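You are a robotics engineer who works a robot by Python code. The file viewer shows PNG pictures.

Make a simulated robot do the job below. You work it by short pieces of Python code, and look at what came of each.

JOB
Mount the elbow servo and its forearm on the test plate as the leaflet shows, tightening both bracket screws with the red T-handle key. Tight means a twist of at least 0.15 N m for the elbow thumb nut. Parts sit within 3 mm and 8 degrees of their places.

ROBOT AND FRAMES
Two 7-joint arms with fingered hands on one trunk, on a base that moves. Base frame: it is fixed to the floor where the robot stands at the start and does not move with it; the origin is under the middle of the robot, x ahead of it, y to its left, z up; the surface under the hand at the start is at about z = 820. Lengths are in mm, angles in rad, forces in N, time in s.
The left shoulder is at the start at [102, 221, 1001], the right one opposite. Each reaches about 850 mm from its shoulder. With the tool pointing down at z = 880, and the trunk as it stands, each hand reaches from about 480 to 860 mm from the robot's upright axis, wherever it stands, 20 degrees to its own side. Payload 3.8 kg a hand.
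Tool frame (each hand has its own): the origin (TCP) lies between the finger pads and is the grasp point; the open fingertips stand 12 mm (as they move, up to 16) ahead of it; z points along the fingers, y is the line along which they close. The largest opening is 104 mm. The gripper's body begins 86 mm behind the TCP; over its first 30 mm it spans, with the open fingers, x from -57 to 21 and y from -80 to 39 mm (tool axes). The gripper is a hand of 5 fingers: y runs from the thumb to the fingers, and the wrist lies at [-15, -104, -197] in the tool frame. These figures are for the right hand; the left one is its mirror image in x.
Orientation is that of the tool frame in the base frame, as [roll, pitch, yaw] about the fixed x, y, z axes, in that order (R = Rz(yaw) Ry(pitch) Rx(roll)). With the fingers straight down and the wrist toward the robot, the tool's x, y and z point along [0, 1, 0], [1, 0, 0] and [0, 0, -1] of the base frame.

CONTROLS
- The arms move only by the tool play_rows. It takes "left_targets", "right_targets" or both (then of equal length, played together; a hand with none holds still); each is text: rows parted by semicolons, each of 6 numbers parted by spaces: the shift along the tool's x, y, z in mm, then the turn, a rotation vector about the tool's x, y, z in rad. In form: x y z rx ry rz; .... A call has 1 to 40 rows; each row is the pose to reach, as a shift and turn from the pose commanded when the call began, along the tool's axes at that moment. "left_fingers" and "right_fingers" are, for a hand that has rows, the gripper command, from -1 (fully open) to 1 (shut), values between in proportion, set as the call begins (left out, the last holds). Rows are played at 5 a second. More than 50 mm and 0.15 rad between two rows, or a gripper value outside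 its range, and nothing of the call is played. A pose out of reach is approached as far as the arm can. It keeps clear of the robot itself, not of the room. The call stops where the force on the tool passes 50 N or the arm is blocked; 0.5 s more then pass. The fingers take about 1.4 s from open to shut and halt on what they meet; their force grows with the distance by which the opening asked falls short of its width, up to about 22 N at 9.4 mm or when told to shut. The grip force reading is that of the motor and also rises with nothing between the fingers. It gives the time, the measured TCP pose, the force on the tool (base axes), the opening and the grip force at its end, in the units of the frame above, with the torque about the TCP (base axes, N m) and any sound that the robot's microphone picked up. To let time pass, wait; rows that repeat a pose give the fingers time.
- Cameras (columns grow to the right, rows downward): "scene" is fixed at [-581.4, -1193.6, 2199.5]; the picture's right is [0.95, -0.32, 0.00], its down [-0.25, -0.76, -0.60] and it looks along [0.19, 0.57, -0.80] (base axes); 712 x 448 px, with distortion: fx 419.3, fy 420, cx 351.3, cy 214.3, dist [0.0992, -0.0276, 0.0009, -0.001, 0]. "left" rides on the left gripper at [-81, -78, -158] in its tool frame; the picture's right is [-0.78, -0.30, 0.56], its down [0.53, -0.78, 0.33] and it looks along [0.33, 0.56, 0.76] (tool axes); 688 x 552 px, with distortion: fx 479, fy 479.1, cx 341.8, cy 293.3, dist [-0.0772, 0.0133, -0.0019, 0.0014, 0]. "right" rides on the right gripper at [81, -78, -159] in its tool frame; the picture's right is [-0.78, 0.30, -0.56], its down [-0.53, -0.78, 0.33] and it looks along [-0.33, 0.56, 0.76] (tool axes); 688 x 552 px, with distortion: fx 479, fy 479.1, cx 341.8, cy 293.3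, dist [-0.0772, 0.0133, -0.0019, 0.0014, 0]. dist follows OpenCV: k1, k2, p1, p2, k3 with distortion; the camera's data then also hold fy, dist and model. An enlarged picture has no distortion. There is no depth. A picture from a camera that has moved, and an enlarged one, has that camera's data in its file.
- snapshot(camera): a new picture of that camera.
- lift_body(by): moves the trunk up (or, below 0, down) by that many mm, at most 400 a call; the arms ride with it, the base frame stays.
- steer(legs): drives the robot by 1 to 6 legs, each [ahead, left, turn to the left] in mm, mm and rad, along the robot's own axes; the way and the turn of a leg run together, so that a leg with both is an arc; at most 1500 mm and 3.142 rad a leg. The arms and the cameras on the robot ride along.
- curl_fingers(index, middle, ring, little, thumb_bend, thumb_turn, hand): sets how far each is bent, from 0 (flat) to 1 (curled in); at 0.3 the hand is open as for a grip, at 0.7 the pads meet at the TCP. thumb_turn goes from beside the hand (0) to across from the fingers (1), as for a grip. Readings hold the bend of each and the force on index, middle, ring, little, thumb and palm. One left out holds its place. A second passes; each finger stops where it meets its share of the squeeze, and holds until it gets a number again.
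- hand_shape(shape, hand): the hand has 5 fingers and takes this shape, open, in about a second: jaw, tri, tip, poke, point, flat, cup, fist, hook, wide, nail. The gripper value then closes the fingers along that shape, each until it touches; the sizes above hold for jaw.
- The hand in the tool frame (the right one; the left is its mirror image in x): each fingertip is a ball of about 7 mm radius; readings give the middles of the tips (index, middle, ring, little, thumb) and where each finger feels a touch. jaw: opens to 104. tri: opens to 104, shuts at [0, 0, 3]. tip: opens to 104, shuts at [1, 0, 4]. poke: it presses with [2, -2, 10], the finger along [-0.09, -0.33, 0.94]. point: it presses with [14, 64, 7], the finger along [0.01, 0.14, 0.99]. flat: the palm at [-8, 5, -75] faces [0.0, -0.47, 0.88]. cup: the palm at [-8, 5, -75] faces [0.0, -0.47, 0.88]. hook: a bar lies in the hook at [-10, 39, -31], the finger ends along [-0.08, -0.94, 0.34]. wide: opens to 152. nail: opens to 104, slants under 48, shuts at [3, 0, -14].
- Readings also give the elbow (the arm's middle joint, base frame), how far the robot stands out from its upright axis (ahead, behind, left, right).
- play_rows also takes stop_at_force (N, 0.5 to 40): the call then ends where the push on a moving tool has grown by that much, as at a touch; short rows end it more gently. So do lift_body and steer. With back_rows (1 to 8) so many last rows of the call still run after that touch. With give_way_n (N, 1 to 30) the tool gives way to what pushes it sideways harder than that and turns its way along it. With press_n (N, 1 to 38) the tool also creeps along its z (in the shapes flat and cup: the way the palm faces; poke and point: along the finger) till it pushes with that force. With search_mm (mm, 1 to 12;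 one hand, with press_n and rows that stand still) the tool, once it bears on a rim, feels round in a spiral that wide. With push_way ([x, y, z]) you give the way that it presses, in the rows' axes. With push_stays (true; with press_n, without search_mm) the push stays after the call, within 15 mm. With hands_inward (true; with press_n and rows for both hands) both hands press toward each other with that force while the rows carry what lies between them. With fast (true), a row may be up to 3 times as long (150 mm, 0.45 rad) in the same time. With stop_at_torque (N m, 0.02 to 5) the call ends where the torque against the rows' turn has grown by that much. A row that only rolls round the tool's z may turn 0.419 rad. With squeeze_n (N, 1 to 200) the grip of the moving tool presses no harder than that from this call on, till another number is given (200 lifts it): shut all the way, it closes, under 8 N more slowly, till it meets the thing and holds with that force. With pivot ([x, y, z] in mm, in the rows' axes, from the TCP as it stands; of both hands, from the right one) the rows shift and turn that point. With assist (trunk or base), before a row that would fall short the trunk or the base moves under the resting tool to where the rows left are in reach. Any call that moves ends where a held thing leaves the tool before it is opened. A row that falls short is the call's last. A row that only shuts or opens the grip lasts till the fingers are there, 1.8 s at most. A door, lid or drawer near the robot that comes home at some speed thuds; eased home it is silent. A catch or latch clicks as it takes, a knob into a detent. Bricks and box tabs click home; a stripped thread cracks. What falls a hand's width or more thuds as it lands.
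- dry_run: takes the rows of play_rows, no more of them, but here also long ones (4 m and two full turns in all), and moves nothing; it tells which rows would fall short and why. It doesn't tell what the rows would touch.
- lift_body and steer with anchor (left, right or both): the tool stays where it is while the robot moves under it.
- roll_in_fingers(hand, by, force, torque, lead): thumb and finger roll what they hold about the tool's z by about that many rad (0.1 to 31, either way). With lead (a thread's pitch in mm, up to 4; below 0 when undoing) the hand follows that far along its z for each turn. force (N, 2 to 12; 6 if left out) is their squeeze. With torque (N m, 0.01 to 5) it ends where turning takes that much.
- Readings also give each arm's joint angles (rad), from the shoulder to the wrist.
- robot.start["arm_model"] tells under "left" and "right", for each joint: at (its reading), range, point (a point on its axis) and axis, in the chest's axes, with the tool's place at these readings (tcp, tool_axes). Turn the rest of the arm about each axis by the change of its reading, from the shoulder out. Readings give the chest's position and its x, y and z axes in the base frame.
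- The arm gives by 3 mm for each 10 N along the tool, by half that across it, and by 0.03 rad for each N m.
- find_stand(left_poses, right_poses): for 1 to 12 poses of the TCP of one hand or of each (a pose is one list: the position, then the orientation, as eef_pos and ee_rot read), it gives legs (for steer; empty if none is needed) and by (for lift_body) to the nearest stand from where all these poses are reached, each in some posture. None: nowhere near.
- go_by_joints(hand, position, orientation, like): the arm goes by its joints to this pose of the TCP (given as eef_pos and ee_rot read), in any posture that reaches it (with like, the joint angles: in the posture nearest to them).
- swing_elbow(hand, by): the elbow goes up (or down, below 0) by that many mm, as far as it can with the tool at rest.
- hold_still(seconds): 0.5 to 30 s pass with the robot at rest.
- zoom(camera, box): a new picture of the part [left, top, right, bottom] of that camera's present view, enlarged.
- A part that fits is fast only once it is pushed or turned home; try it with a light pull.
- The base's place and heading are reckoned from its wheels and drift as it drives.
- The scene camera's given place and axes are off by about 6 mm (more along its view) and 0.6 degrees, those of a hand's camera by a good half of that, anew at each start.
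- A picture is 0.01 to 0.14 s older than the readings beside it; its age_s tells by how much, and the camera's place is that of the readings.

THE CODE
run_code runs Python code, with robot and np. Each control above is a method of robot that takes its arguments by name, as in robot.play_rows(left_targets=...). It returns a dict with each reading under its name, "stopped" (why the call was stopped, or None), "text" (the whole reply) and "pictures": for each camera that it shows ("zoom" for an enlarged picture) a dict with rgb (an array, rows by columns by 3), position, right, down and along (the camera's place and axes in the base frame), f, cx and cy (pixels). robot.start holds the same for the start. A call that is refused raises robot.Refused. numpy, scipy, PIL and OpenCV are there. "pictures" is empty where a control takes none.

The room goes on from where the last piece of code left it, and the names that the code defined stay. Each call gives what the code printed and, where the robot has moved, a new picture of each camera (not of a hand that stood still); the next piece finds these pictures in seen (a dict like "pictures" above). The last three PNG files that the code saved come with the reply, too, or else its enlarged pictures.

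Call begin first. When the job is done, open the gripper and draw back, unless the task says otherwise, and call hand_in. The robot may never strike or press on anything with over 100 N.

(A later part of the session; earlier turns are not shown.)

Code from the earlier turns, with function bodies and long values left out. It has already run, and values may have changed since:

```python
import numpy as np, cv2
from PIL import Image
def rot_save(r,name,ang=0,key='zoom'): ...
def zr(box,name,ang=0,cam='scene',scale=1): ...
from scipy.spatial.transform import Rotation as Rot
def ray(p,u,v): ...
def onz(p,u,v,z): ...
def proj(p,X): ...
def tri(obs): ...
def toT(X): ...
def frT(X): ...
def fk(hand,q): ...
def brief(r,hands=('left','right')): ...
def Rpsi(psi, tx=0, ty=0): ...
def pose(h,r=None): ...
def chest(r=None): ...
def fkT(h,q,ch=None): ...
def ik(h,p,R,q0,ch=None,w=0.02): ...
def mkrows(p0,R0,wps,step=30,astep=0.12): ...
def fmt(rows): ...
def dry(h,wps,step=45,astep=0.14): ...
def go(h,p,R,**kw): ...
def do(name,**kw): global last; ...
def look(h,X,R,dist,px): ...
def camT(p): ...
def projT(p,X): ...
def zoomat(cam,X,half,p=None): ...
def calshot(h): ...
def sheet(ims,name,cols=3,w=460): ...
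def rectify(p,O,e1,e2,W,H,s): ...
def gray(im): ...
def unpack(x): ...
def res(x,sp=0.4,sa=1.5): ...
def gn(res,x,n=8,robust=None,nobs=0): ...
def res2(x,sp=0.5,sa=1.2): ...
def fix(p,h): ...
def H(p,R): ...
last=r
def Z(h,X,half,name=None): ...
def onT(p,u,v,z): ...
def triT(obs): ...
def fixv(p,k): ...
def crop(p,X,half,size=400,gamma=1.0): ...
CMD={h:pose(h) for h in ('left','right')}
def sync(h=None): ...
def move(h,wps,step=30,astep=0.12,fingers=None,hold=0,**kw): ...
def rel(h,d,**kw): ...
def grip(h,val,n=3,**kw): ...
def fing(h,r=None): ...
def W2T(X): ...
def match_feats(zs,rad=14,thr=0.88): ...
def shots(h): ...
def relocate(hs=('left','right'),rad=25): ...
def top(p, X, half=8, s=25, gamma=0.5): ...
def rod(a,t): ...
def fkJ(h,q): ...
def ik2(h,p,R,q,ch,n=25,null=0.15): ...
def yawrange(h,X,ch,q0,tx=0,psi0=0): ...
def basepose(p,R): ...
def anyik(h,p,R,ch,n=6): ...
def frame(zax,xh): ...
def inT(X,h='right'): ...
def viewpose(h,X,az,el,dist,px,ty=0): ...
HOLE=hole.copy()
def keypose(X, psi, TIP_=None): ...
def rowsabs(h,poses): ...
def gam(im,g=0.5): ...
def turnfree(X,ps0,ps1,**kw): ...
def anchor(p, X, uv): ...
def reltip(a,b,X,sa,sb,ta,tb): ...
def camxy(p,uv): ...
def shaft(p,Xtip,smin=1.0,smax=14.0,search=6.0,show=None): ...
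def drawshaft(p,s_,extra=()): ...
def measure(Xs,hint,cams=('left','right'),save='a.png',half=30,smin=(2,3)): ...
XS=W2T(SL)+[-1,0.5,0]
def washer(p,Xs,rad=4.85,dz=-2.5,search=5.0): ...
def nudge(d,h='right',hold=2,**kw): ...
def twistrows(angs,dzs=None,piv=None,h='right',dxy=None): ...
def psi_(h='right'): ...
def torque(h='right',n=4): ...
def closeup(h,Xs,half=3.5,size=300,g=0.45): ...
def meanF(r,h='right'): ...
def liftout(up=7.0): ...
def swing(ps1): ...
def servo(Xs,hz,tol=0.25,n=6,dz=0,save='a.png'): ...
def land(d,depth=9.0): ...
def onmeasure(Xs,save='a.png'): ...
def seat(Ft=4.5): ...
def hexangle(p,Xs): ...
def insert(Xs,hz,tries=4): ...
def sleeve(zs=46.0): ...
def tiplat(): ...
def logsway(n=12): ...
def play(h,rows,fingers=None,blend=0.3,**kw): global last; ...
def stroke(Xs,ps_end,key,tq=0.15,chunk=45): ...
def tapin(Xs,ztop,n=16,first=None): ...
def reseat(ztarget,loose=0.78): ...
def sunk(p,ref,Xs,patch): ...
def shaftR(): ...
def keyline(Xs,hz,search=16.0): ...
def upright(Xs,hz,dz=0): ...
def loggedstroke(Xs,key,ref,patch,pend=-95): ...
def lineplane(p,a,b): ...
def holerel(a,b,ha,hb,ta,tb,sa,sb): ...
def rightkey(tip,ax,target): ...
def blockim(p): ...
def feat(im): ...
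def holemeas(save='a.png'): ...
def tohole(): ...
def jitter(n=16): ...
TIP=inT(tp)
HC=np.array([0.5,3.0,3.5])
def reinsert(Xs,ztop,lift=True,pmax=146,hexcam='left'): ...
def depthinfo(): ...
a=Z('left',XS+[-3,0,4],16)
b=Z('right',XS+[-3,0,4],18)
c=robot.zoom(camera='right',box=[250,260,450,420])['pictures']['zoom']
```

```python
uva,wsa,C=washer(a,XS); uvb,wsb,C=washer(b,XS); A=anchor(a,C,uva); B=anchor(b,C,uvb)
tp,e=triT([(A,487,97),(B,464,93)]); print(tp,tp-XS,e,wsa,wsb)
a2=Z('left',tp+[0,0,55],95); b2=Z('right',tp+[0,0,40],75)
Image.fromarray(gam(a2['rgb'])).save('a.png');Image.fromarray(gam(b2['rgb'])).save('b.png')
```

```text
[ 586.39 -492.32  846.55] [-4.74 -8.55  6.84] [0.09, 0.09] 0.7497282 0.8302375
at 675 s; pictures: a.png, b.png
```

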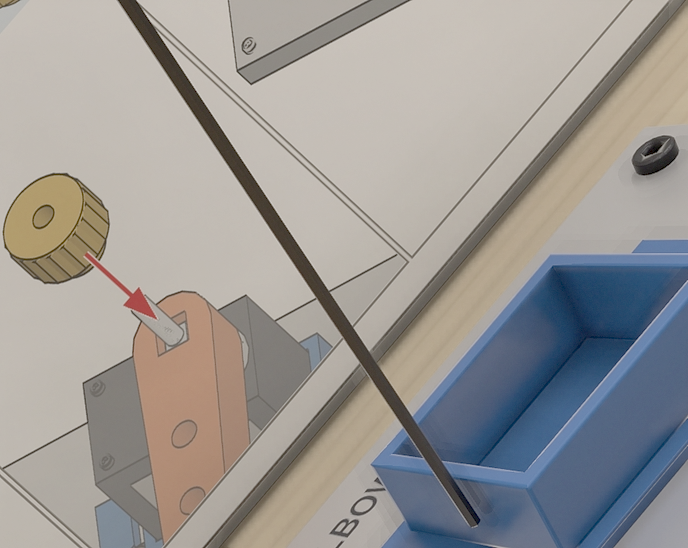

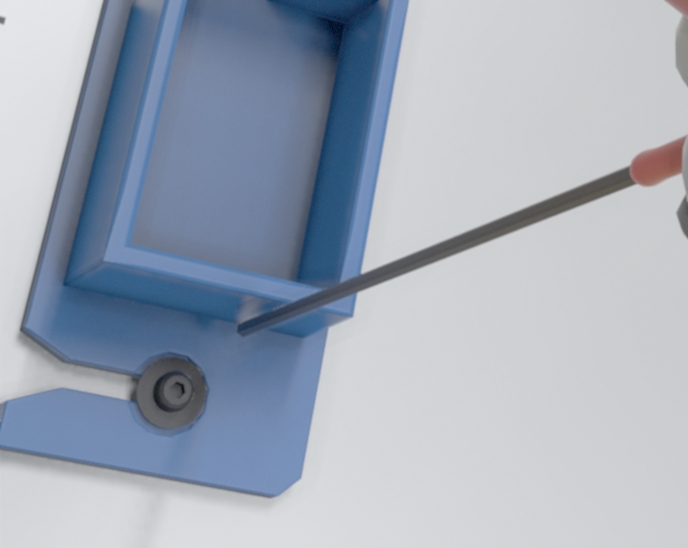

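```python
A2=anchor(a2,tp,(474,523)); B2=anchor(b2,tp,(240,330))
n1,_=lineplane(A2,(474,523),(126,2)); n2,_=lineplane(B2,(240,330),(628,178)); ax=np.cross(n1,n2); ax/=np.linalg.norm(ax)*np.sign(ax[2])
TIP=inT(tp); HC=inT(tp+161*ax); print(ax,TIP,HC)
r=nudge([0,3,55],step=8); print(pose('right')[0],last['right_finger forces'])
```

```text
[0.02 0.04 1.  ] [ -0.05   6.34 148.08] [  2.43   6.02 -12.9 ]
[ 590.23 -477.27 1049.1 ] [5.1, 0.1, 0.0, 0.7, 5.9, 0.0]
at 677 s; pictures: scene, right
```

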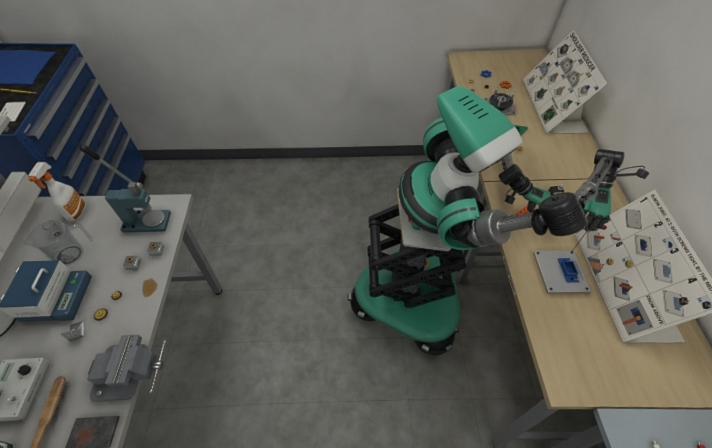

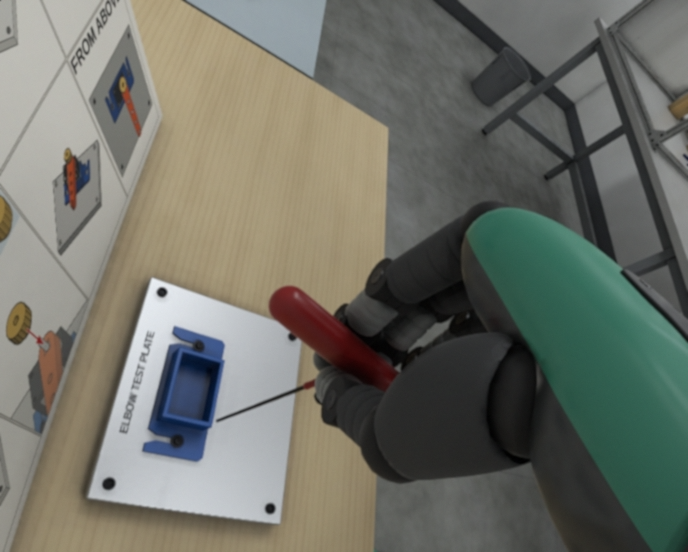

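```python
ph,Rh,x=viewpose('left',HOLE,135,38,330,(520,190)); print(ph,x, CMD['left'][0])
from scipy.spatial.transform import Slerp
def mid(Ra,Rb,t): return Slerp([0,1],Rot.from_matrix([Ra,Rb]))(t).as_matrix()
R0=CMD['left'][1]
r=move('left',[(np.array([570,-330,930.]),mid(R0,Rh,0.3)),(np.array([640,-230,970.]),mid(R0,Rh,0.7)),(ph,Rh)],hold=1); print(pose('left')[0])
r=swing(64); print(r['stopped'],psi_(),pose('right')[0],last['right_finger forces'],last['right_joint angles'])
```

```text
[ 743.67 -106.77  935.88] [-40.34 -17.55] [ 521.7  -339.39  905.58]
[ 744.24 -106.5   934.8 ]
None 63.999999999999964 [ 590.49 -488.19 1049.3 ] [5.1, 0.0, 0.0, 0.6, 5.7, 0.0] [2.328, 1.237, -1.676, 1.888, 2.142, -1.253, -0.414]
at 685 s; pictures: scene, right, left
```

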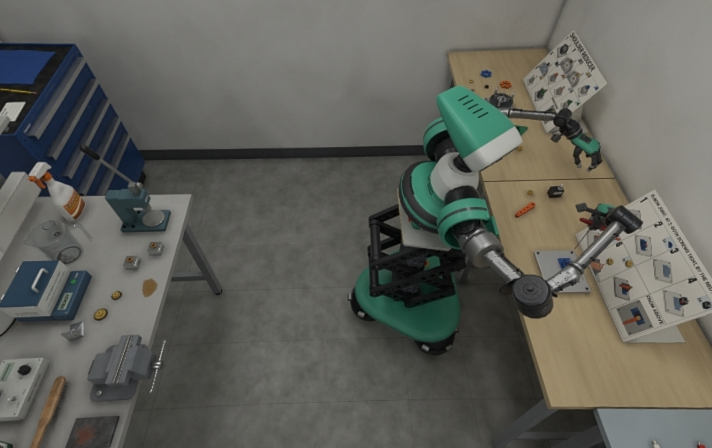

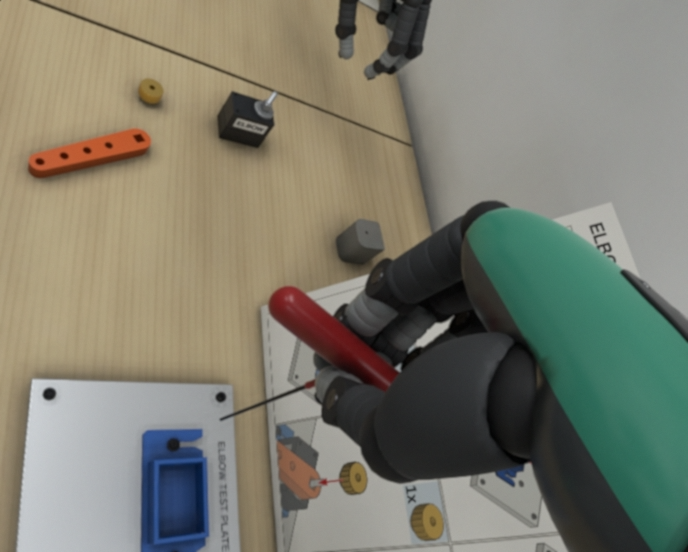

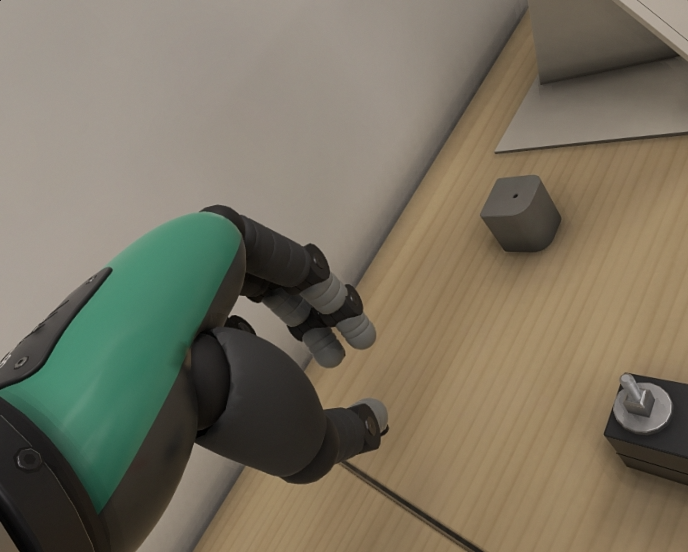

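```python
r=move('right',[keypose([600,-470,900],64),keypose([700,-310,900],64),keypose(HOLE+[0,0,25],64)],step=25,hold=2); print(pose('right')[0],CMD['right'][0])
r=go('right',*keypose(HOLE+[0,0,9],64),step=6,hold=3)
print(holemeas())
```

```text
[ 781.13 -276.73 1034.  ] [ 781.75 -278.85 1033.91]
(array([ 6.49,  0.09, 10.51]), array([-0.03, -0.01,  1.  ]), [1.0, 0.92])
at 690 s; pictures: scene, right, a.png
```

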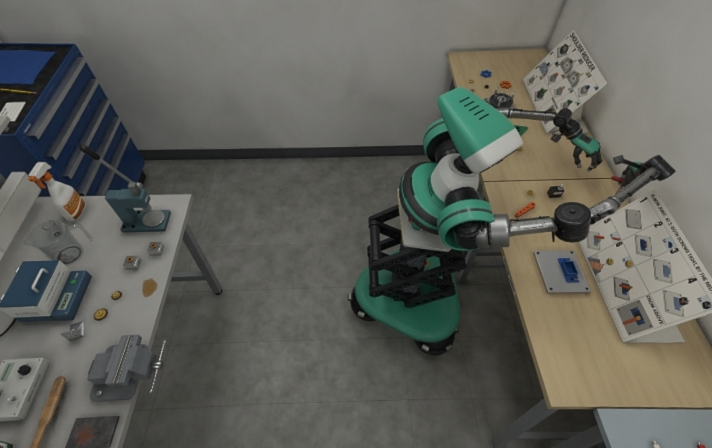

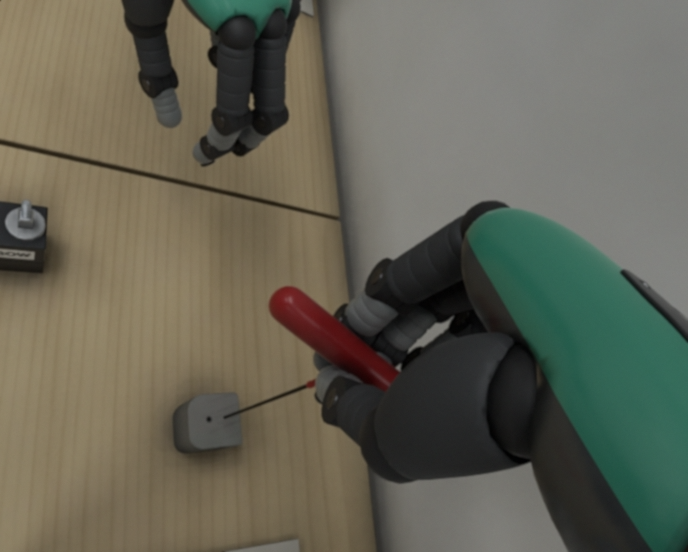

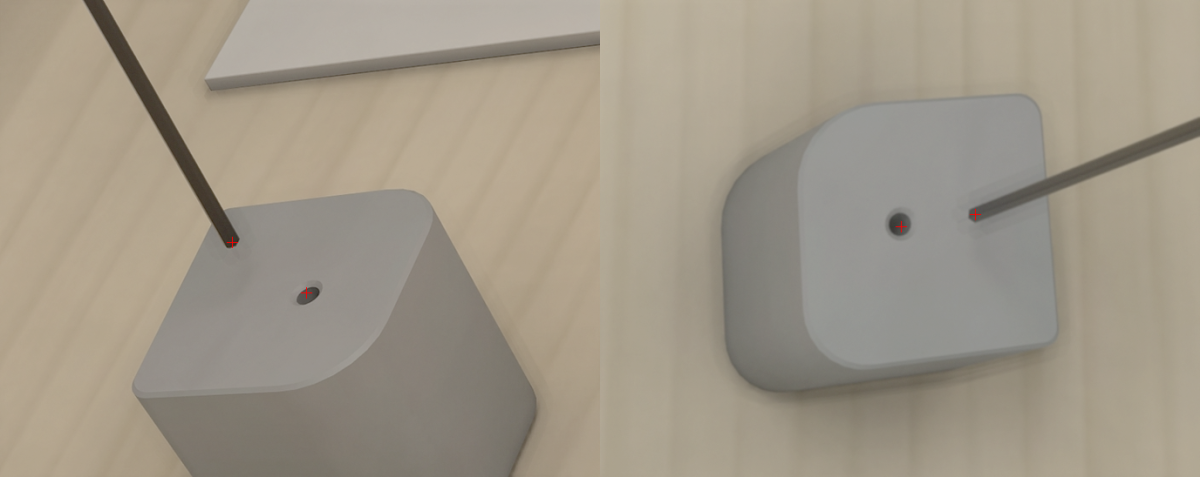

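```python
m=holemeas(save=None); rightkey(HOLE+m[0],m[1],HOLE+[0,0,7])
ok=tohole(); print(ok,meanF(last),last['right_finger forces'])
sheet([gam(Z(h,HOLE+[0,0,6],40)['rgb']) for h in ('left','right')],'a.png',2,600)
```

```text
(array([-0.15, -0.67,  6.9 ]), array([0., 0., 1.]), [1.0, 0.87])
(array([ 0.63, -0.32,  5.62]), array([-0.,  0.,  1.]), [1.0, 0.88])
(array([-0.31, -0.15,  5.77]), array([-0.,  0.,  1.]), [1.0, 0.86])
True [-0.26 -0.11 -0.4 ] [4.7, 0.0, 0.1, 0.7, 5.2, 0.1]
at 695 s; pictures: scene, right, a.png
```

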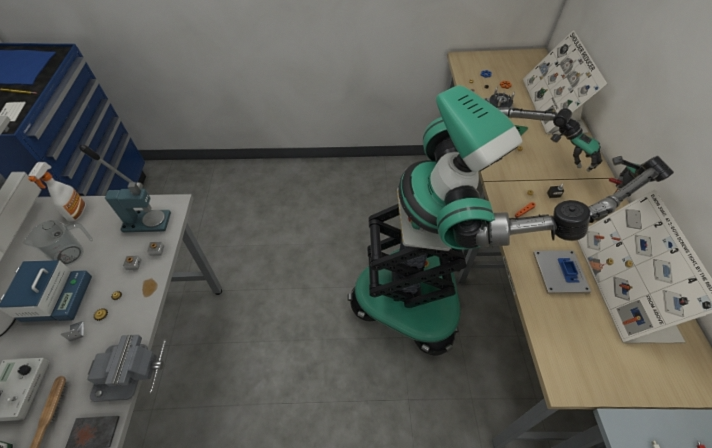

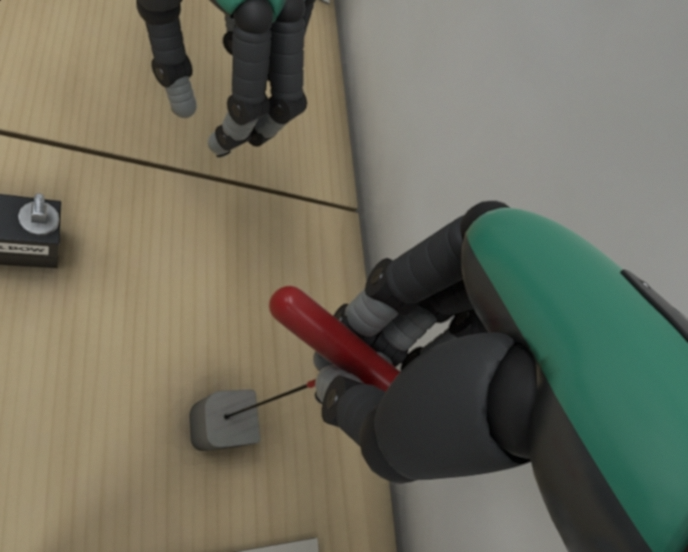

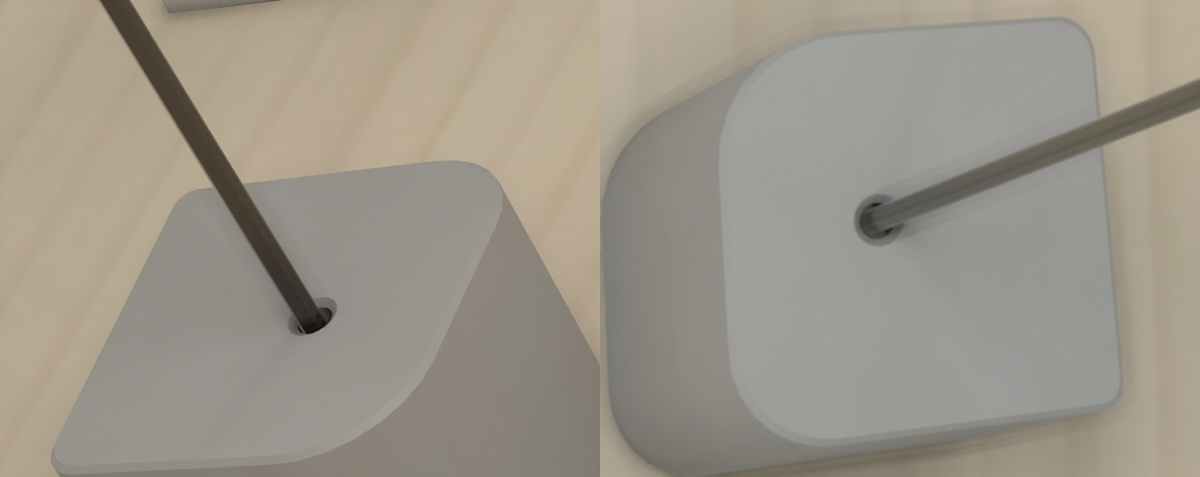

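```python
z0=CMD['right'][0][2]
r=nudge([0,0,-33],step=2,hold=0,stop_at_force=2); print(r['stopped'],z0,pose('right')[0],meanF(r),last['right_finger forces'])
ph2,Rh2,x=viewpose('left',[782,-272,975],150,25,330,(500,150)); print(ph2,x)
r=go('left',ph2,Rh2,hold=2)
```

```text
stopped in row 17 (right hand): the force on the tool changed by as much as was asked; the commanded pose now lies on the row's line, as far along as the tool got 1004.3343239630591 [ 781.03 -277.08  974.8 ] [-0.54  0.04 -0.2 ] [5.1, 0.0, 0.0, 0.9, 5.1, 0.1]
[ 682.71 -108.69 1004.93] [-25.26 -25.7 ]
at 700 s; pictures: scene, right, left
```

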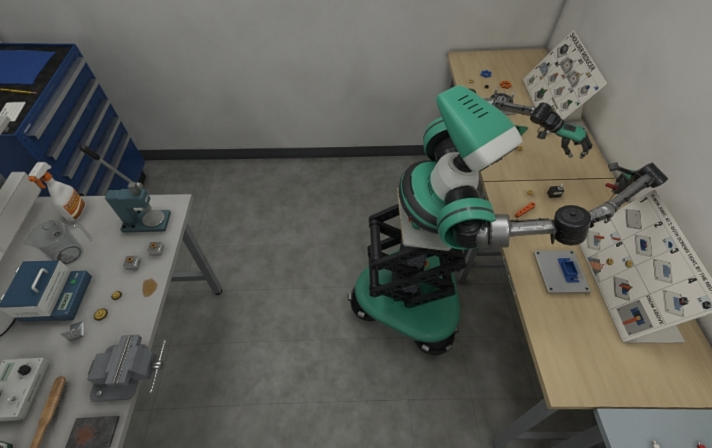

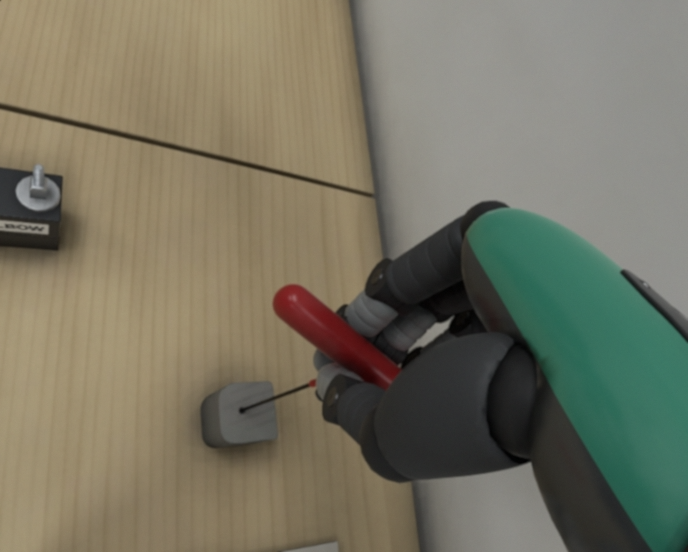

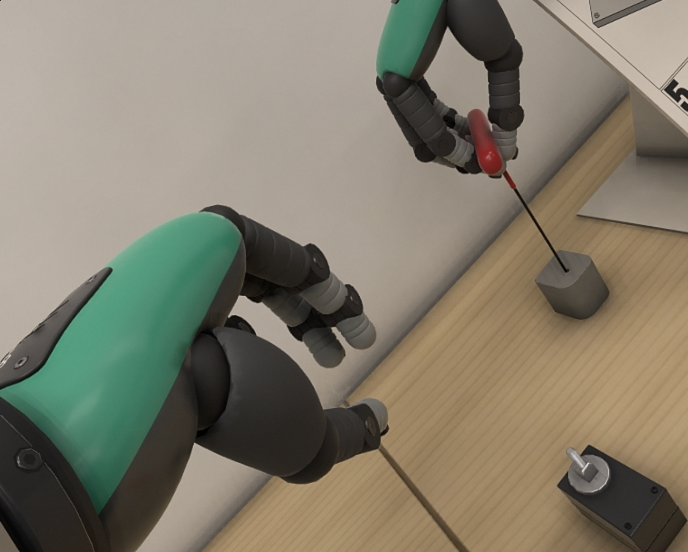

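```python
r=do('curl_fingers',hand='right',index=0.64,middle=0.64,ring=0.64,little=0.62,thumb_bend=0.68); print(r['right_bend'],r['right_finger forces'],meanF(r))
r=do('curl_fingers',hand='right',index=0.55,middle=0.55,ring=0.55,little=0.5,thumb_bend=0.55); print(r['right_bend'],r['right_finger forces'],meanF(r))
r=do('curl_fingers',hand='right',index=0.4,middle=0.4,ring=0.4,little=0.4,thumb_bend=0.35); print(r['right_bend'],r['right_finger forces'],r['right_fingertips'])
FK={}
for c in (0,0.15,0.3,0.5,0.6,0.7,0.8,0.85,0.9,0.95,1.0):
    r=do('curl_fingers',hand='left',index=c,middle=c,ring=c,little=c,thumb_bend=0.2,thumb_turn=1); FK[c]=r['left_fingertips']; print(c,r['left_bend'],r['left_fingertips'],r['left_finger forces'])
a=Z('left',[781,-275,1000],90); Image.fromarray(gam(a['rgb'])).save('a.png')
p=robot.snapshot(camera='left')['pictures']['left']; Image.fromarray(gam(p['rgb'])).save('b.png')
```

```text
[0.64, 0.64, 0.64, 0.61, 0.68, 1.0] [0.0, 0.0, 0.0, 0.0, 0.0, 0.1] [-0.01 -0.03 -0.05]
[0.55, 0.55, 0.55, 0.5, 0.55, 1.0] [0.0, 0.0, 0.0, 0.0, 0.1, 0.0] [ 0.04 -0.1  -0.18]
[0.4, 0.4, 0.4, 0.44, 0.35, 1.0] [0.0, 0.0, 0.0, 0.0, 0.1, 0.0] [[6.4, 45.9, 3.6], [-10.7, 45.8, 4.6], [-27.8, 47.0, -0.6], [-41.7, 42.4, -12.7], [-7.3, -53.1, 3.2]]
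0 [0.29, 0.27, 0.81, 0.83, 0.23, 0.97] [[-9.0, 62.2, 0.9], [11.2, 63.3, 5.4], [27.3, 0.8, -32.1], [38.8, -2.0, -40.7], [0.1, -67.8, -2.8]] [0.1, 0.0, 0.1, 0.0, 0.0, 0.0]
0.15 [0.15, 0.15, 0.61, 0.69, 0.22, 0.97] [[-7.4, 78.4, -7.2], [11.0, 84.2, -2.2], [26.8, 26.4, -12.2], [40.1, 20.7, -24.6], [0.1, -67.8, -2.8]] [0.0, 0.1, 0.0, 0.1, 0.1, 0.0]
0.3 [0.31, 0.3, 0.46, 0.59, 0.25, 0.97] [[-6.6, 56.6, 3.1], [11.5, 58.9, 3.8], [27.3, 40.0, -3.0], [39.1, 25.8, -17.6], [0.1, -68.1, -0.4]] [0.0, 0.1, 0.1, 0.0, 0.1, 0.1]
0.5 [0.44, 0.5, 0.5, 0.53, 0.24, 0.97] [[-5.6, 39.5, 6.4], [10.5, 33.0, 4.4], [27.1, 32.7, 0.2], [41.9, 31.8, -11.9], [-0.1, -67.7, -1.8]] [0.0, 0.1, 0.0, 0.1, 0.1, 0.0]
0.6 [0.6, 0.6, 0.6, 0.6, 0.23, 0.97] [[-6.6, 19.8, 3.3], [11.8, 19.8, 4.2], [28.4, 21.5, 0.0], [41.6, 23.0, -11.0], [-0.1, -67.7, -1.8]] [0.0, 0.0, 0.1, 0.0, 0.0, 0.0]
0.7 [0.69, 0.69, 0.7, 0.7, 0.21, 0.97] [[-5.6, 9.4, 3.7], [11.5, 8.4, 3.9], [27.9, 8.2, 0.4], [43.3, 9.6, -12.0], [-1.1, -68.1, -2.2]] [0.1, 0.0, 0.1, 0.0, 0.1, 0.1]
0.8 [0.76, 0.77, 0.78, 0.78, 0.27, 0.99] [[-5.2, -7.2, -6.0], [9.9, -7.8, -10.3], [24.8, -9.9, -14.6], [36.2, -6.0, -23.0], [-1.1, -68.1, -2.2]] [0.0, 0.0, 0.1, 0.1, 0.0, 0.0]
0.85 [0.83, 0.85, 0.85, 0.85, 0.28, 0.99] [[-3.9, -15.5, -22.0], [9.8, -12.5, -27.8], [24.2, -15.0, -32.1], [35.4, -13.7, -38.0], [0.5, -66.8, -1.2]] [0.0, 0.0, 0.0, 0.1, 0.0, 0.1]
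0.9 [0.89, 0.9, 0.9, 0.9, 0.27, 0.99] [[-4.1, -16.1, -36.9], [10.1, -13.8, -38.8], [24.4, -16.9, -43.0], [33.7, -15.4, -49.3], [0.5, -66.8, -1.2]] [0.0, 0.0, 0.0, 0.1, 0.1, 0.0]
0.95 [0.95, 0.95, 0.95, 0.95, 0.27, 0.99] [[-3.8, -12.4, -48.3], [9.7, -11.7, -48.9], [24.6, -15.3, -53.9], [33.9, -12.6, -58.8], [0.5, -66.8, -1.2]] [0.1, 0.0, 0.1, 0.0, 0.0, 0.0]
1.0 [1.0, 1.0, 1.0, 1.0, 0.27, 0.99] [[-6.1, -5.5, -56.8], [9.4, -6.9, -58.3], [24.8, -10.7, -62.1], [36.1, -10.2, -66.5], [0.5, -66.8, -1.2]] [0.1, 0.0, 0.1, 0.0, 0.1, 0.0]
at 716 s; pictures: scene, right, left, a.png, b.png
```

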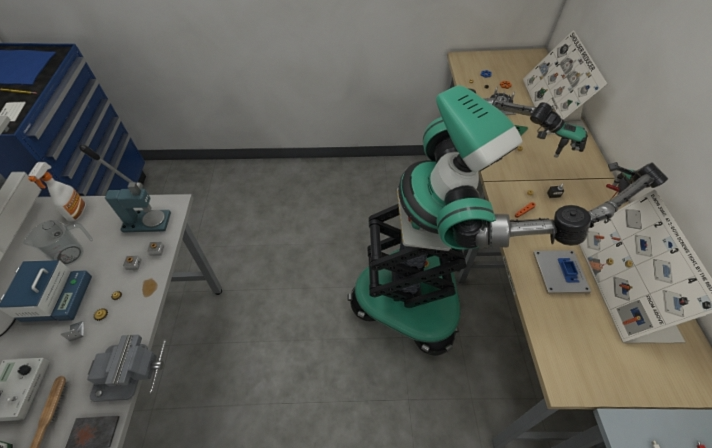

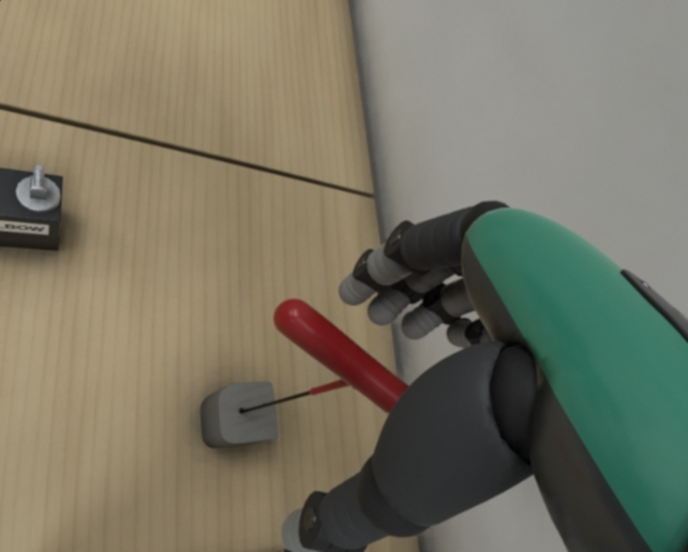

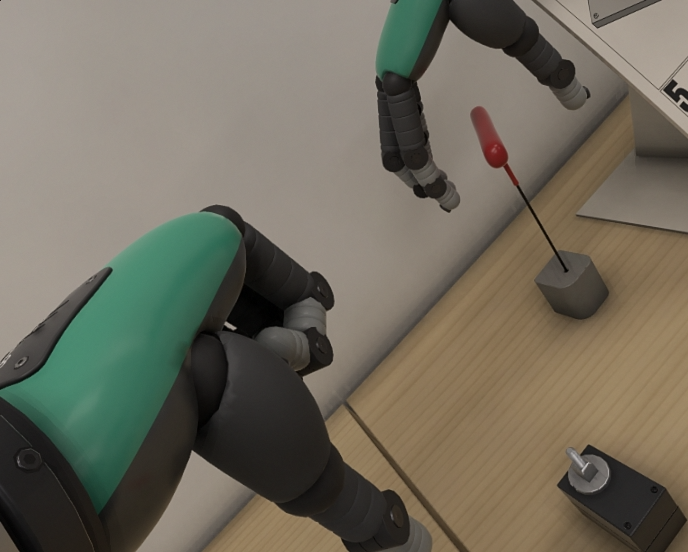

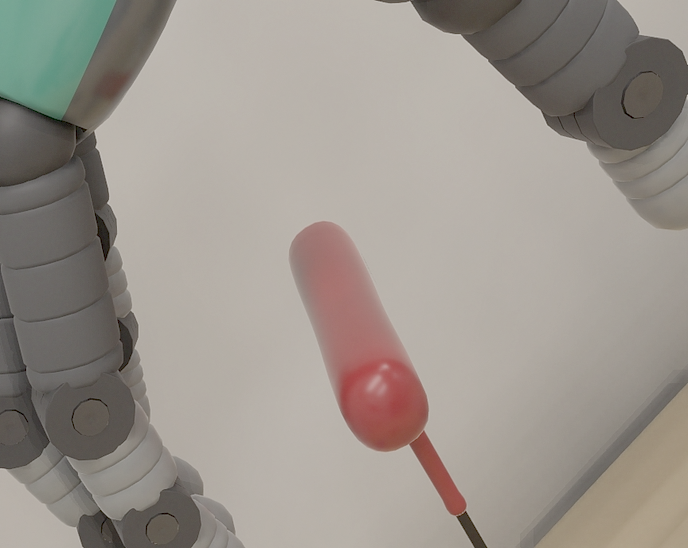

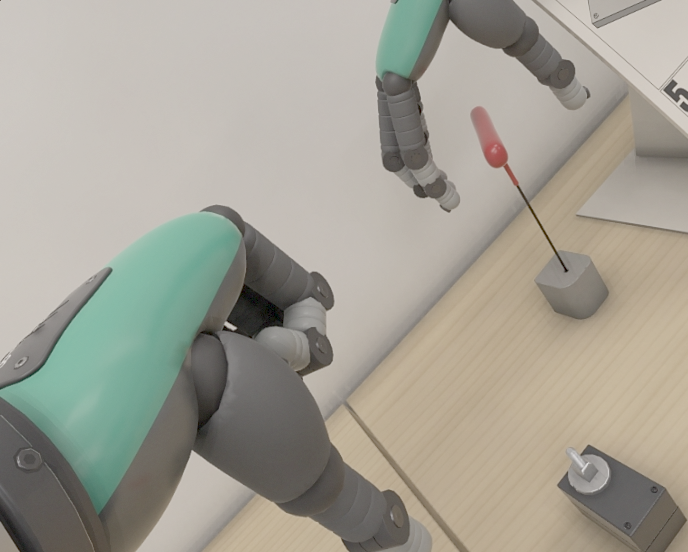

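```python
r=do('curl_fingers',hand='left',index=0.4,middle=0.4,ring=0.4,little=0.4,thumb_bend=0.3); r=do('hold_still',seconds=1)
for tt in (1.0,0.7):
  for c in (0.6,0.7,0.8,0.9,1.0):
    r=do('curl_fingers',hand='left',thumb_bend=c,thumb_turn=tt); print(tt,c,r['left_bend'][4:],r['left_fingertips'][4],r['left_finger forces'])
r=do('curl_fingers',hand='left',thumb_bend=0.3,thumb_turn=1)
r=do('hand_shape',hand='left',shape='hook'); print('hook',r['left_fingertips'],r.get('left_bend'))
for v in (-0.5,0,0.4,0.7,1.0):
    r=grip('left',v,n=4); print(v,r['left_fingertips'],r['left_finger forces'])
p=robot.snapshot(camera='left')['pictures']['left']; Image.fromarray(gam(p['rgb'])).save('b.png')
```

```text
1.0 0.6 [0.59, 1.0] [0.0, -21.3, 2.8] [0.0, 0.1, 0.1, 0.0, 0.0, 0.0]
1.0 0.7 [0.7, 1.0] [0.3, -8.2, 3.3] [0.1, 0.0, 0.0, 0.0, 0.1, 0.0]
1.0 0.8 [0.82, 1.0] [-4.0, 11.5, -4.8] [0.0, 0.0, 0.0, 0.0, 0.1, 0.0]
1.0 0.9 [1.0, 0.71] [-12.5, 21.1, -15.2] [0.1, 0.0, 0.0, 0.1, 0.0, 0.0]
1.0 1.0 [1.0, 0.52] [-24.5, 25.7, -18.3] [0.1, 0.0, 0.0, 0.1, 0.0, 0.0]
0.7 0.6 [0.86, 0.42] [-49.2, 0.3, -11.9] [0.0, 0.0, 0.1, 0.0, 0.1, 0.0]
0.7 0.7 [0.75, 0.51] [-57.0, -16.0, -7.1] [0.0, 0.1, 0.1, 0.0, 0.0, 0.0]
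0.7 0.8 [0.88, 0.51] [-37.3, 4.4, -6.2] [0.1, 0.1, 0.2, 0.1, 0.1, 0.0]
0.7 0.9 [0.99, 0.42] [-36.3, 20.8, -18.2] [0.0, 0.0, 0.0, 0.0, 0.0, 0.0]
0.7 1.0 [1.0, 0.36] [-36.2, 34.5, -36.7] [0.0, 0.1, 0.0, 0.0, 0.1, 0.1]
hook [[-9.1, 34.2, -15.7], [9.5, 38.2, -9.3], [28.4, 34.1, -13.8], [47.8, 24.7, -28.6], [-48.8, 48.3, -42.8]] [0.59, 0.51, 0.54, 0.62, 0.76, 0.16]
-0.5 [[-7.5, 20.2, -23.3], [10.0, 23.2, -18.0], [28.1, 18.3, -23.9], [44.9, 11.2, -36.9], [-49.8, 48.9, -41.8]] [0.1, 0.0, 0.1, 0.0, 0.0, 0.1]
0 [[-8.2, 11.8, -33.7], [10.2, 13.1, -29.4], [26.6, 7.8, -33.8], [45.1, 4.6, -45.3], [-49.8, 48.9, -41.8]] [0.0, 0.1, 0.1, 0.0, 0.1, 0.0]
0.4 [[-6.8, 7.5, -41.6], [10.8, 7.2, -36.9], [27.3, 4.3, -40.1], [44.0, 2.8, -49.1], [-39.0, 52.7, -42.6]] [0.1, 0.0, 0.0, 0.0, 0.0, 0.1]
0.7 [[-6.9, 6.5, -47.8], [10.2, 6.6, -42.8], [27.0, 3.0, -46.8], [45.1, 0.1, -55.7], [-41.0, 53.1, -43.1]] [0.0, 0.0, 0.0, 0.0, 0.0, 0.0]
1.0 [[-7.4, 4.3, -57.7], [10.4, 2.7, -56.7], [26.5, 1.3, -57.9], [43.9, -0.8, -61.4], [-39.4, 53.4, -43.0]] [0.0, 0.0, 0.0, 0.0, 0.0, 0.1]
at 744 s; pictures: scene, left, b.png
```

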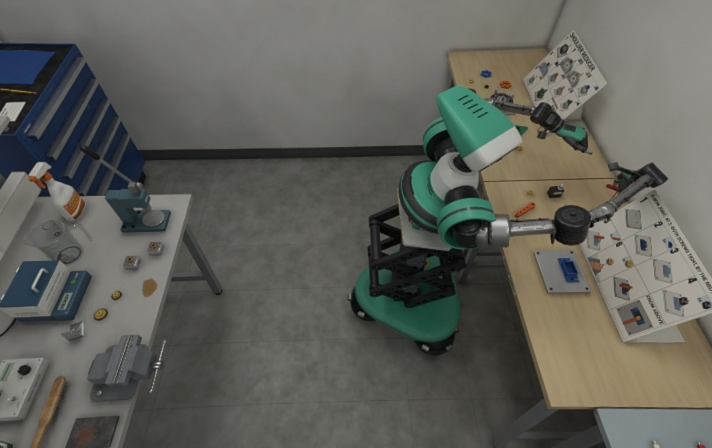

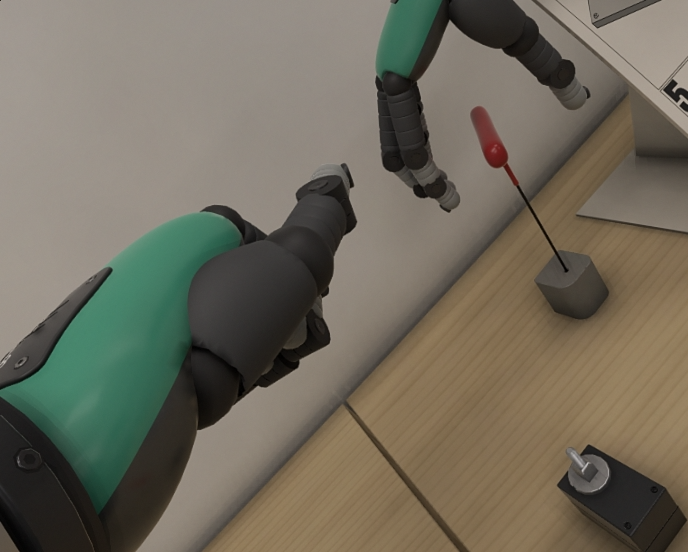

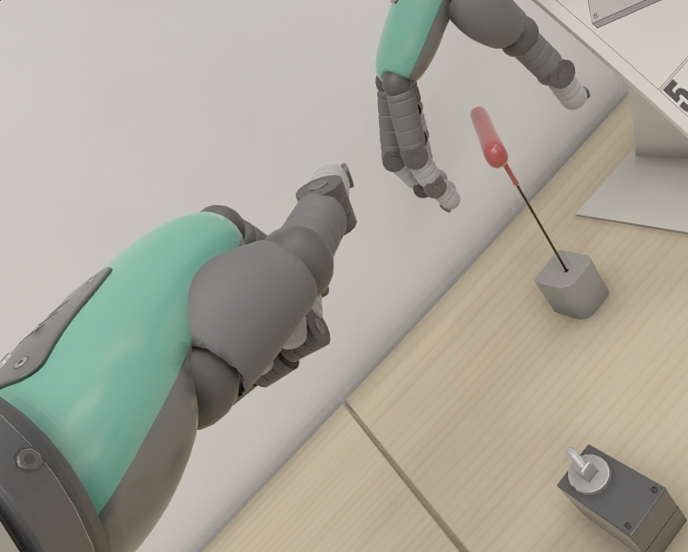

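```python
r=do('hand_shape',hand='left',shape='tri'); r=grip('left',0.6,n=4)
a=Z('left',[781,-275,985],55); b=Z('right',[775,-272,985],50)
Image.fromarray(gam(a['rgb'])).save('a.png');Image.fromarray(gam(b['rgb'])).save('b.png'); print(pose('right'))
```

```text
(array([ 781.09, -276.95,  975.1 ]), array([[-0.9 ,  0.44, -0.05],
       [ 0.44,  0.9 , -0.01],
       [ 0.04, -0.03, -1.  ]]))
at 747 s; pictures: scene, left, a.png, b.png
```

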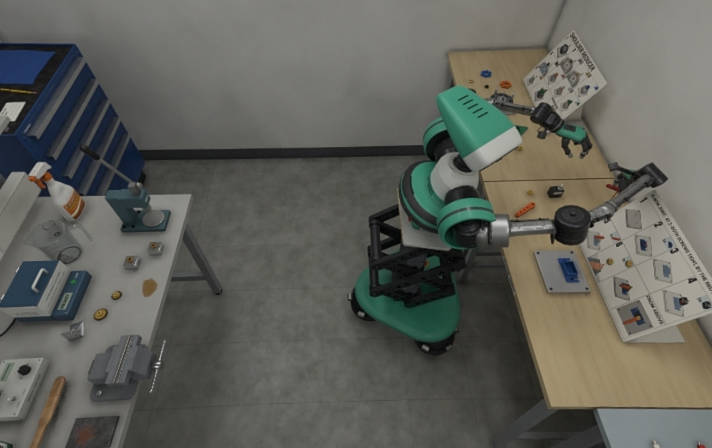

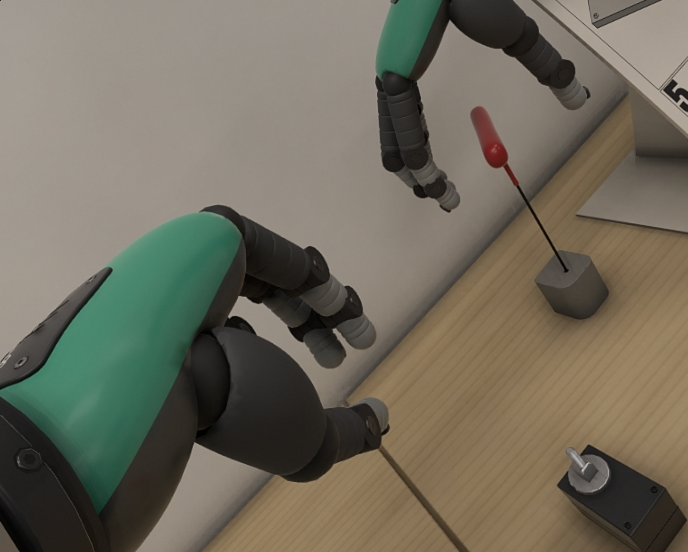

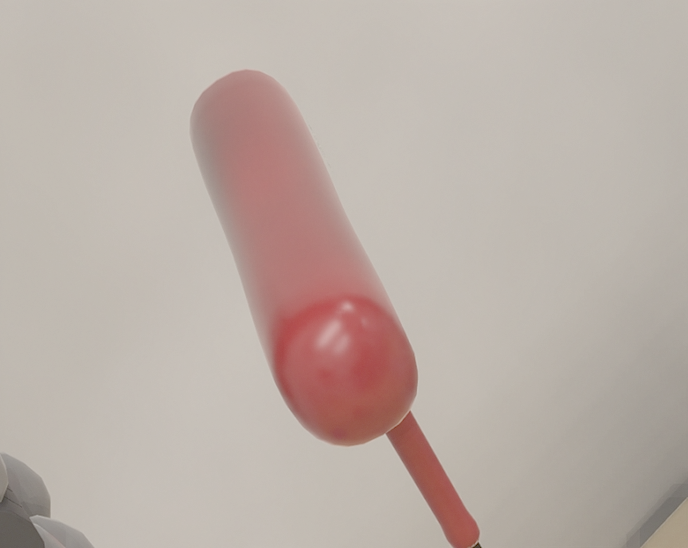

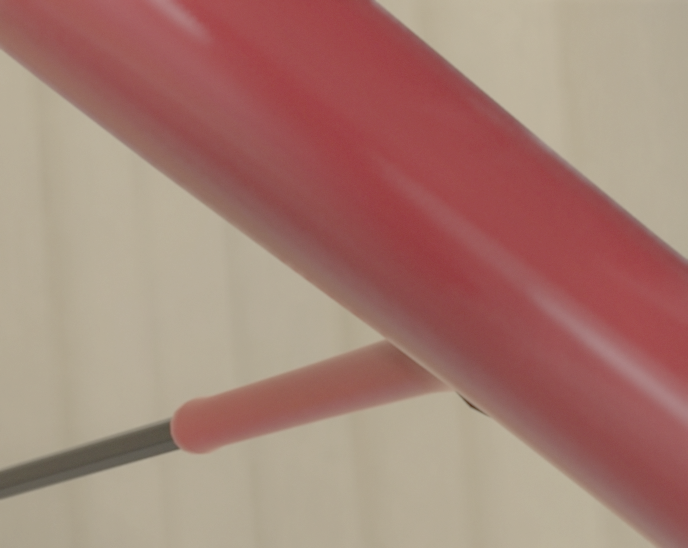

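```python
sl,e=triT([(a,463,533),(b,197,425)]); print('sleeve',sl,inT(sl),e)
b3=robot.zoom(camera='right',box=[250,270,430,414])['pictures']['zoom']; b3=fix(b3,'right'); Image.fromarray(gam(b3['rgb'])).save('b.png')
# handle ends from the left view on the level z = sleeve z + 33
for zc in (987,990,993):
    e1=onT(a,346,372,zc); e2=onT(a,246,125,zc); print(zc,e1,e2,inT(e1),inT(e2))
n1,c1=lineplane(a,(346,372),(246,125)); n2,c2=lineplane(b,(100,0+0),(688,415))
print(n1,n2)
```

```text
sleeve [ 785.43 -274.02  948.2 ] [-3.59  5.36 26.63] [0.21, 0.21]
987 [ 761.06 -258.8   987.  ] [ 823.25 -299.73  987.  ] [ 26.41   7.12 -11.15] [-47.41  -2.27 -13.6 ]
990 [ 755.53 -255.68  990.  ] [ 816.33 -295.69  990.  ] [ 32.85   7.4  -13.93] [-39.31  -1.79 -16.32]
993 [ 750.   -252.57  993.  ] [ 809.4  -291.66  993.  ] [ 39.29   7.67 -16.7 ] [-31.2   -1.3  -19.04]
[-0.54 -0.83 -0.14] [-0.45 -0.76 -0.48]
at 747 s; pictures: b.png
```

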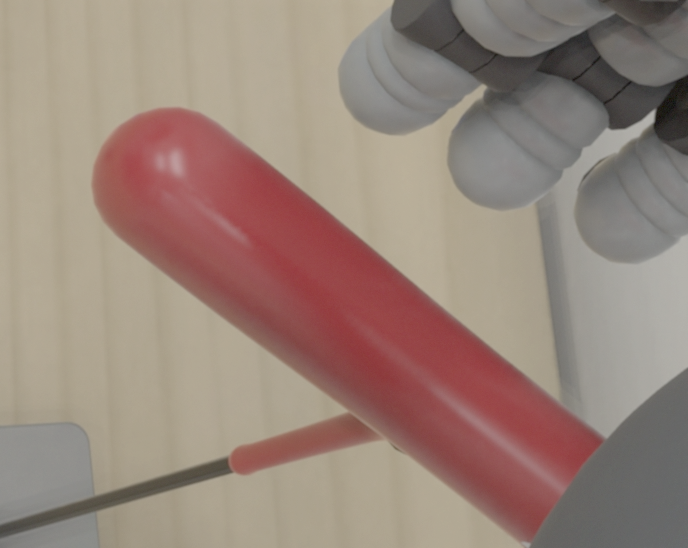

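```python
HW=np.array([786,-275.5,990.]); Rg=Rpsi(59)
r=do('curl_fingers',hand='right',thumb_bend=0.42,index=0.4,middle=0.35,ring=0.4,little=0.4)
wps=[(HW-Rg@[-10,7,-16],Rg),(HW-Rg@[-10,8,-50],Rg)]
rows=mkrows(*CMD['right'],wps,5,0.04); print(robot.dry_run(right_targets=fmt(rows))['text'])
r=play('right',rows,stop_at_force=2); print(r['stopped'],pose('right')[0],inT(HW),last['right_finger forces'])
a=Z('left',[781,-275,985],70); Image.fromarray(gam(a['rgb'])).save('a.png')
```

```text
every row is in reach
right fingertips at the last pose, as now bent (base frame): [[685.0, -459.0, 936.0], [702.0, -467.0, 936.0], [709.0, -483.0, 940.0], [717.0, -495.0, 954.0], [626.0, -527.0, 937.0]]
None [ 771.7  -277.05  938.9 ] [-11.34   8.74 -51.12] [0.0, 0.0, 0.1, 0.1, 0.0, 0.1]
at 750 s; pictures: scene, right, a.png
```

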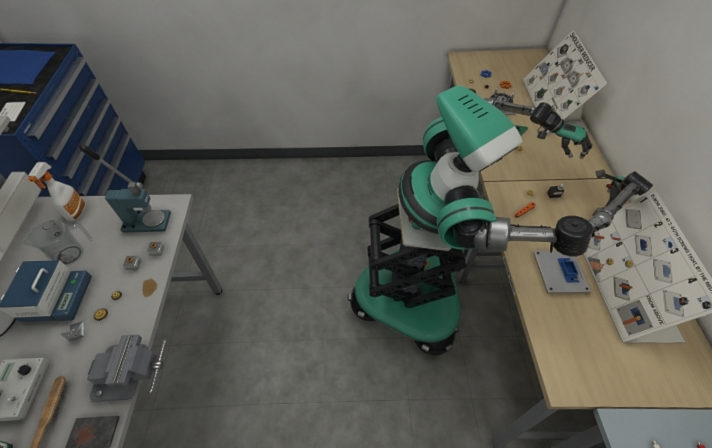

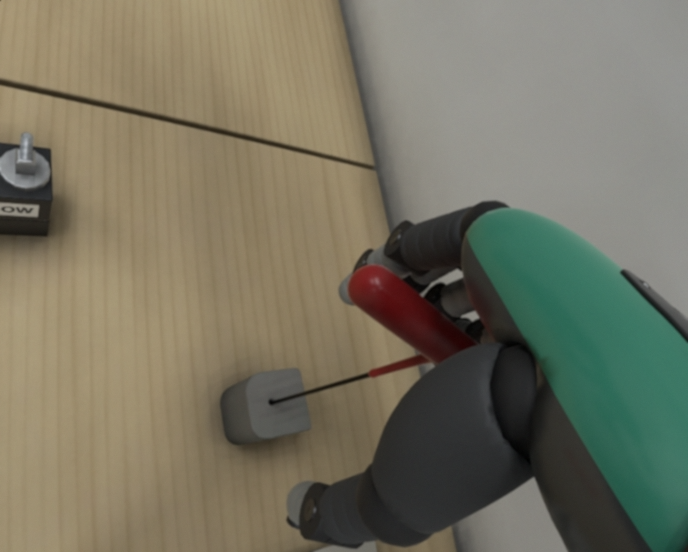

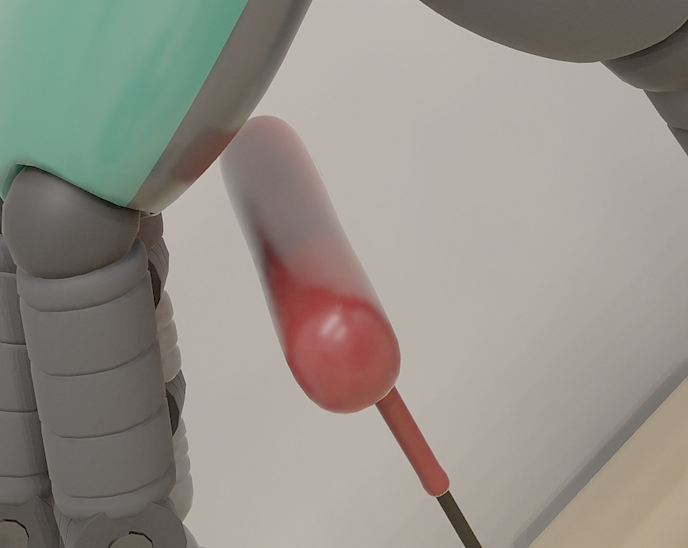

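```python
def onplaneTool(p,u,v,x,h='right'):
    o,d=ray(p,u,v); o,d=inT(toT(o),h),pose(h)[1].T@toT(d); return o+d*(x-o[0])/d[0]
for nm,uv,x in [('mcp',(70,222),9),('prox inner top',(150,260),8),('prox inner low',(175,490),8),('palm',(160,212),5),('palm',(230,150),-5),('palm',(280,70),-5),('thumb',(560,62),0),('handle end',(343,356),25),('far end',(265,160),-47)]:
    print(nm,onplaneTool(a,*uv,x))
r=nudge([0,0,-18],step=1.5,hold=0,stop_at_force=1.5); print(r['stopped'],inT(HW),last['right_finger forces'],last['right_touch'],meanF(r))
a=Z('left',[781,-275,985],70); Image.fromarray(gam(a['rgb'])).save('a.png')
```

```text
mcp [  9.    29.61 -80.28]
prox inner top [  8.    24.14 -69.46]
prox inner low [  8.    37.75 -39.68]
palm [  5.    20.15 -72.96]
palm [ -5.     9.4  -70.79]
palm [ -5.    -0.57 -75.74]
thumb [  0.   -28.31 -57.05]
handle end [ 25.    10.22 -50.92]
far end [-47.     6.83 -51.28]
Traceback (most recent call last):
  File "code136", line 5, in <module>
    r=nudge([0,0,-18],step=1.5,hold=0,stop_at_force=1.5); print(r['stopped'],inT(HW),last['right_finger forces'],last['right_touch'],meanF(r))
                                                                                                                 ~~~~^^^^^^^^^^^^^^^
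KeyError: 'right_touch'
at 753 s; pictures: scene, right
```

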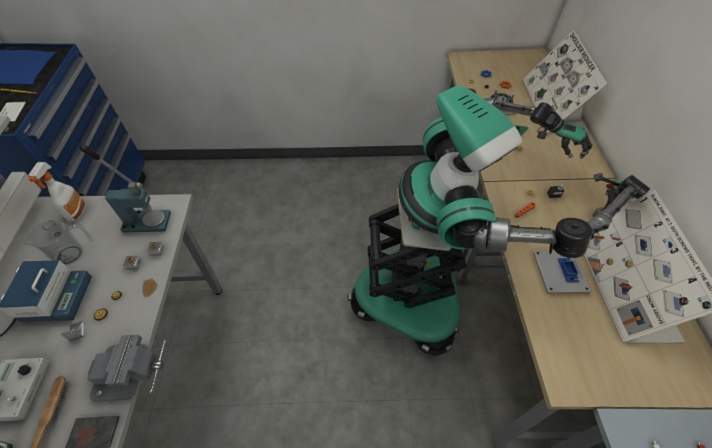

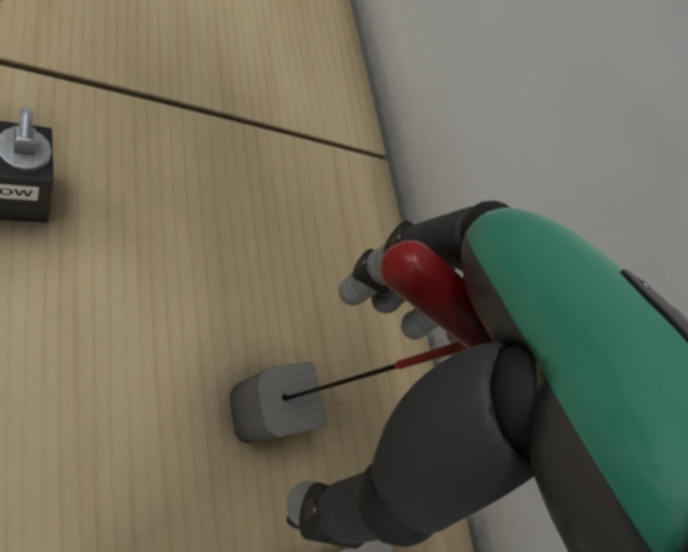

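```python
print(r['stopped'],inT(HW),last['right_finger forces'],meanF(r),r['right_wrist_torque'])
a=Z('left',[781,-275,985],70); Image.fromarray(gam(a['rgb'])).save('a.png')
```

```text
None [-10.91   7.89 -68.02] [0.0, 0.1, 0.0, 0.0, 0.0, 0.1] [0.16 0.15 1.  ] [0.02, -0.04, 0.0]
at 753 s; pictures: a.png
```

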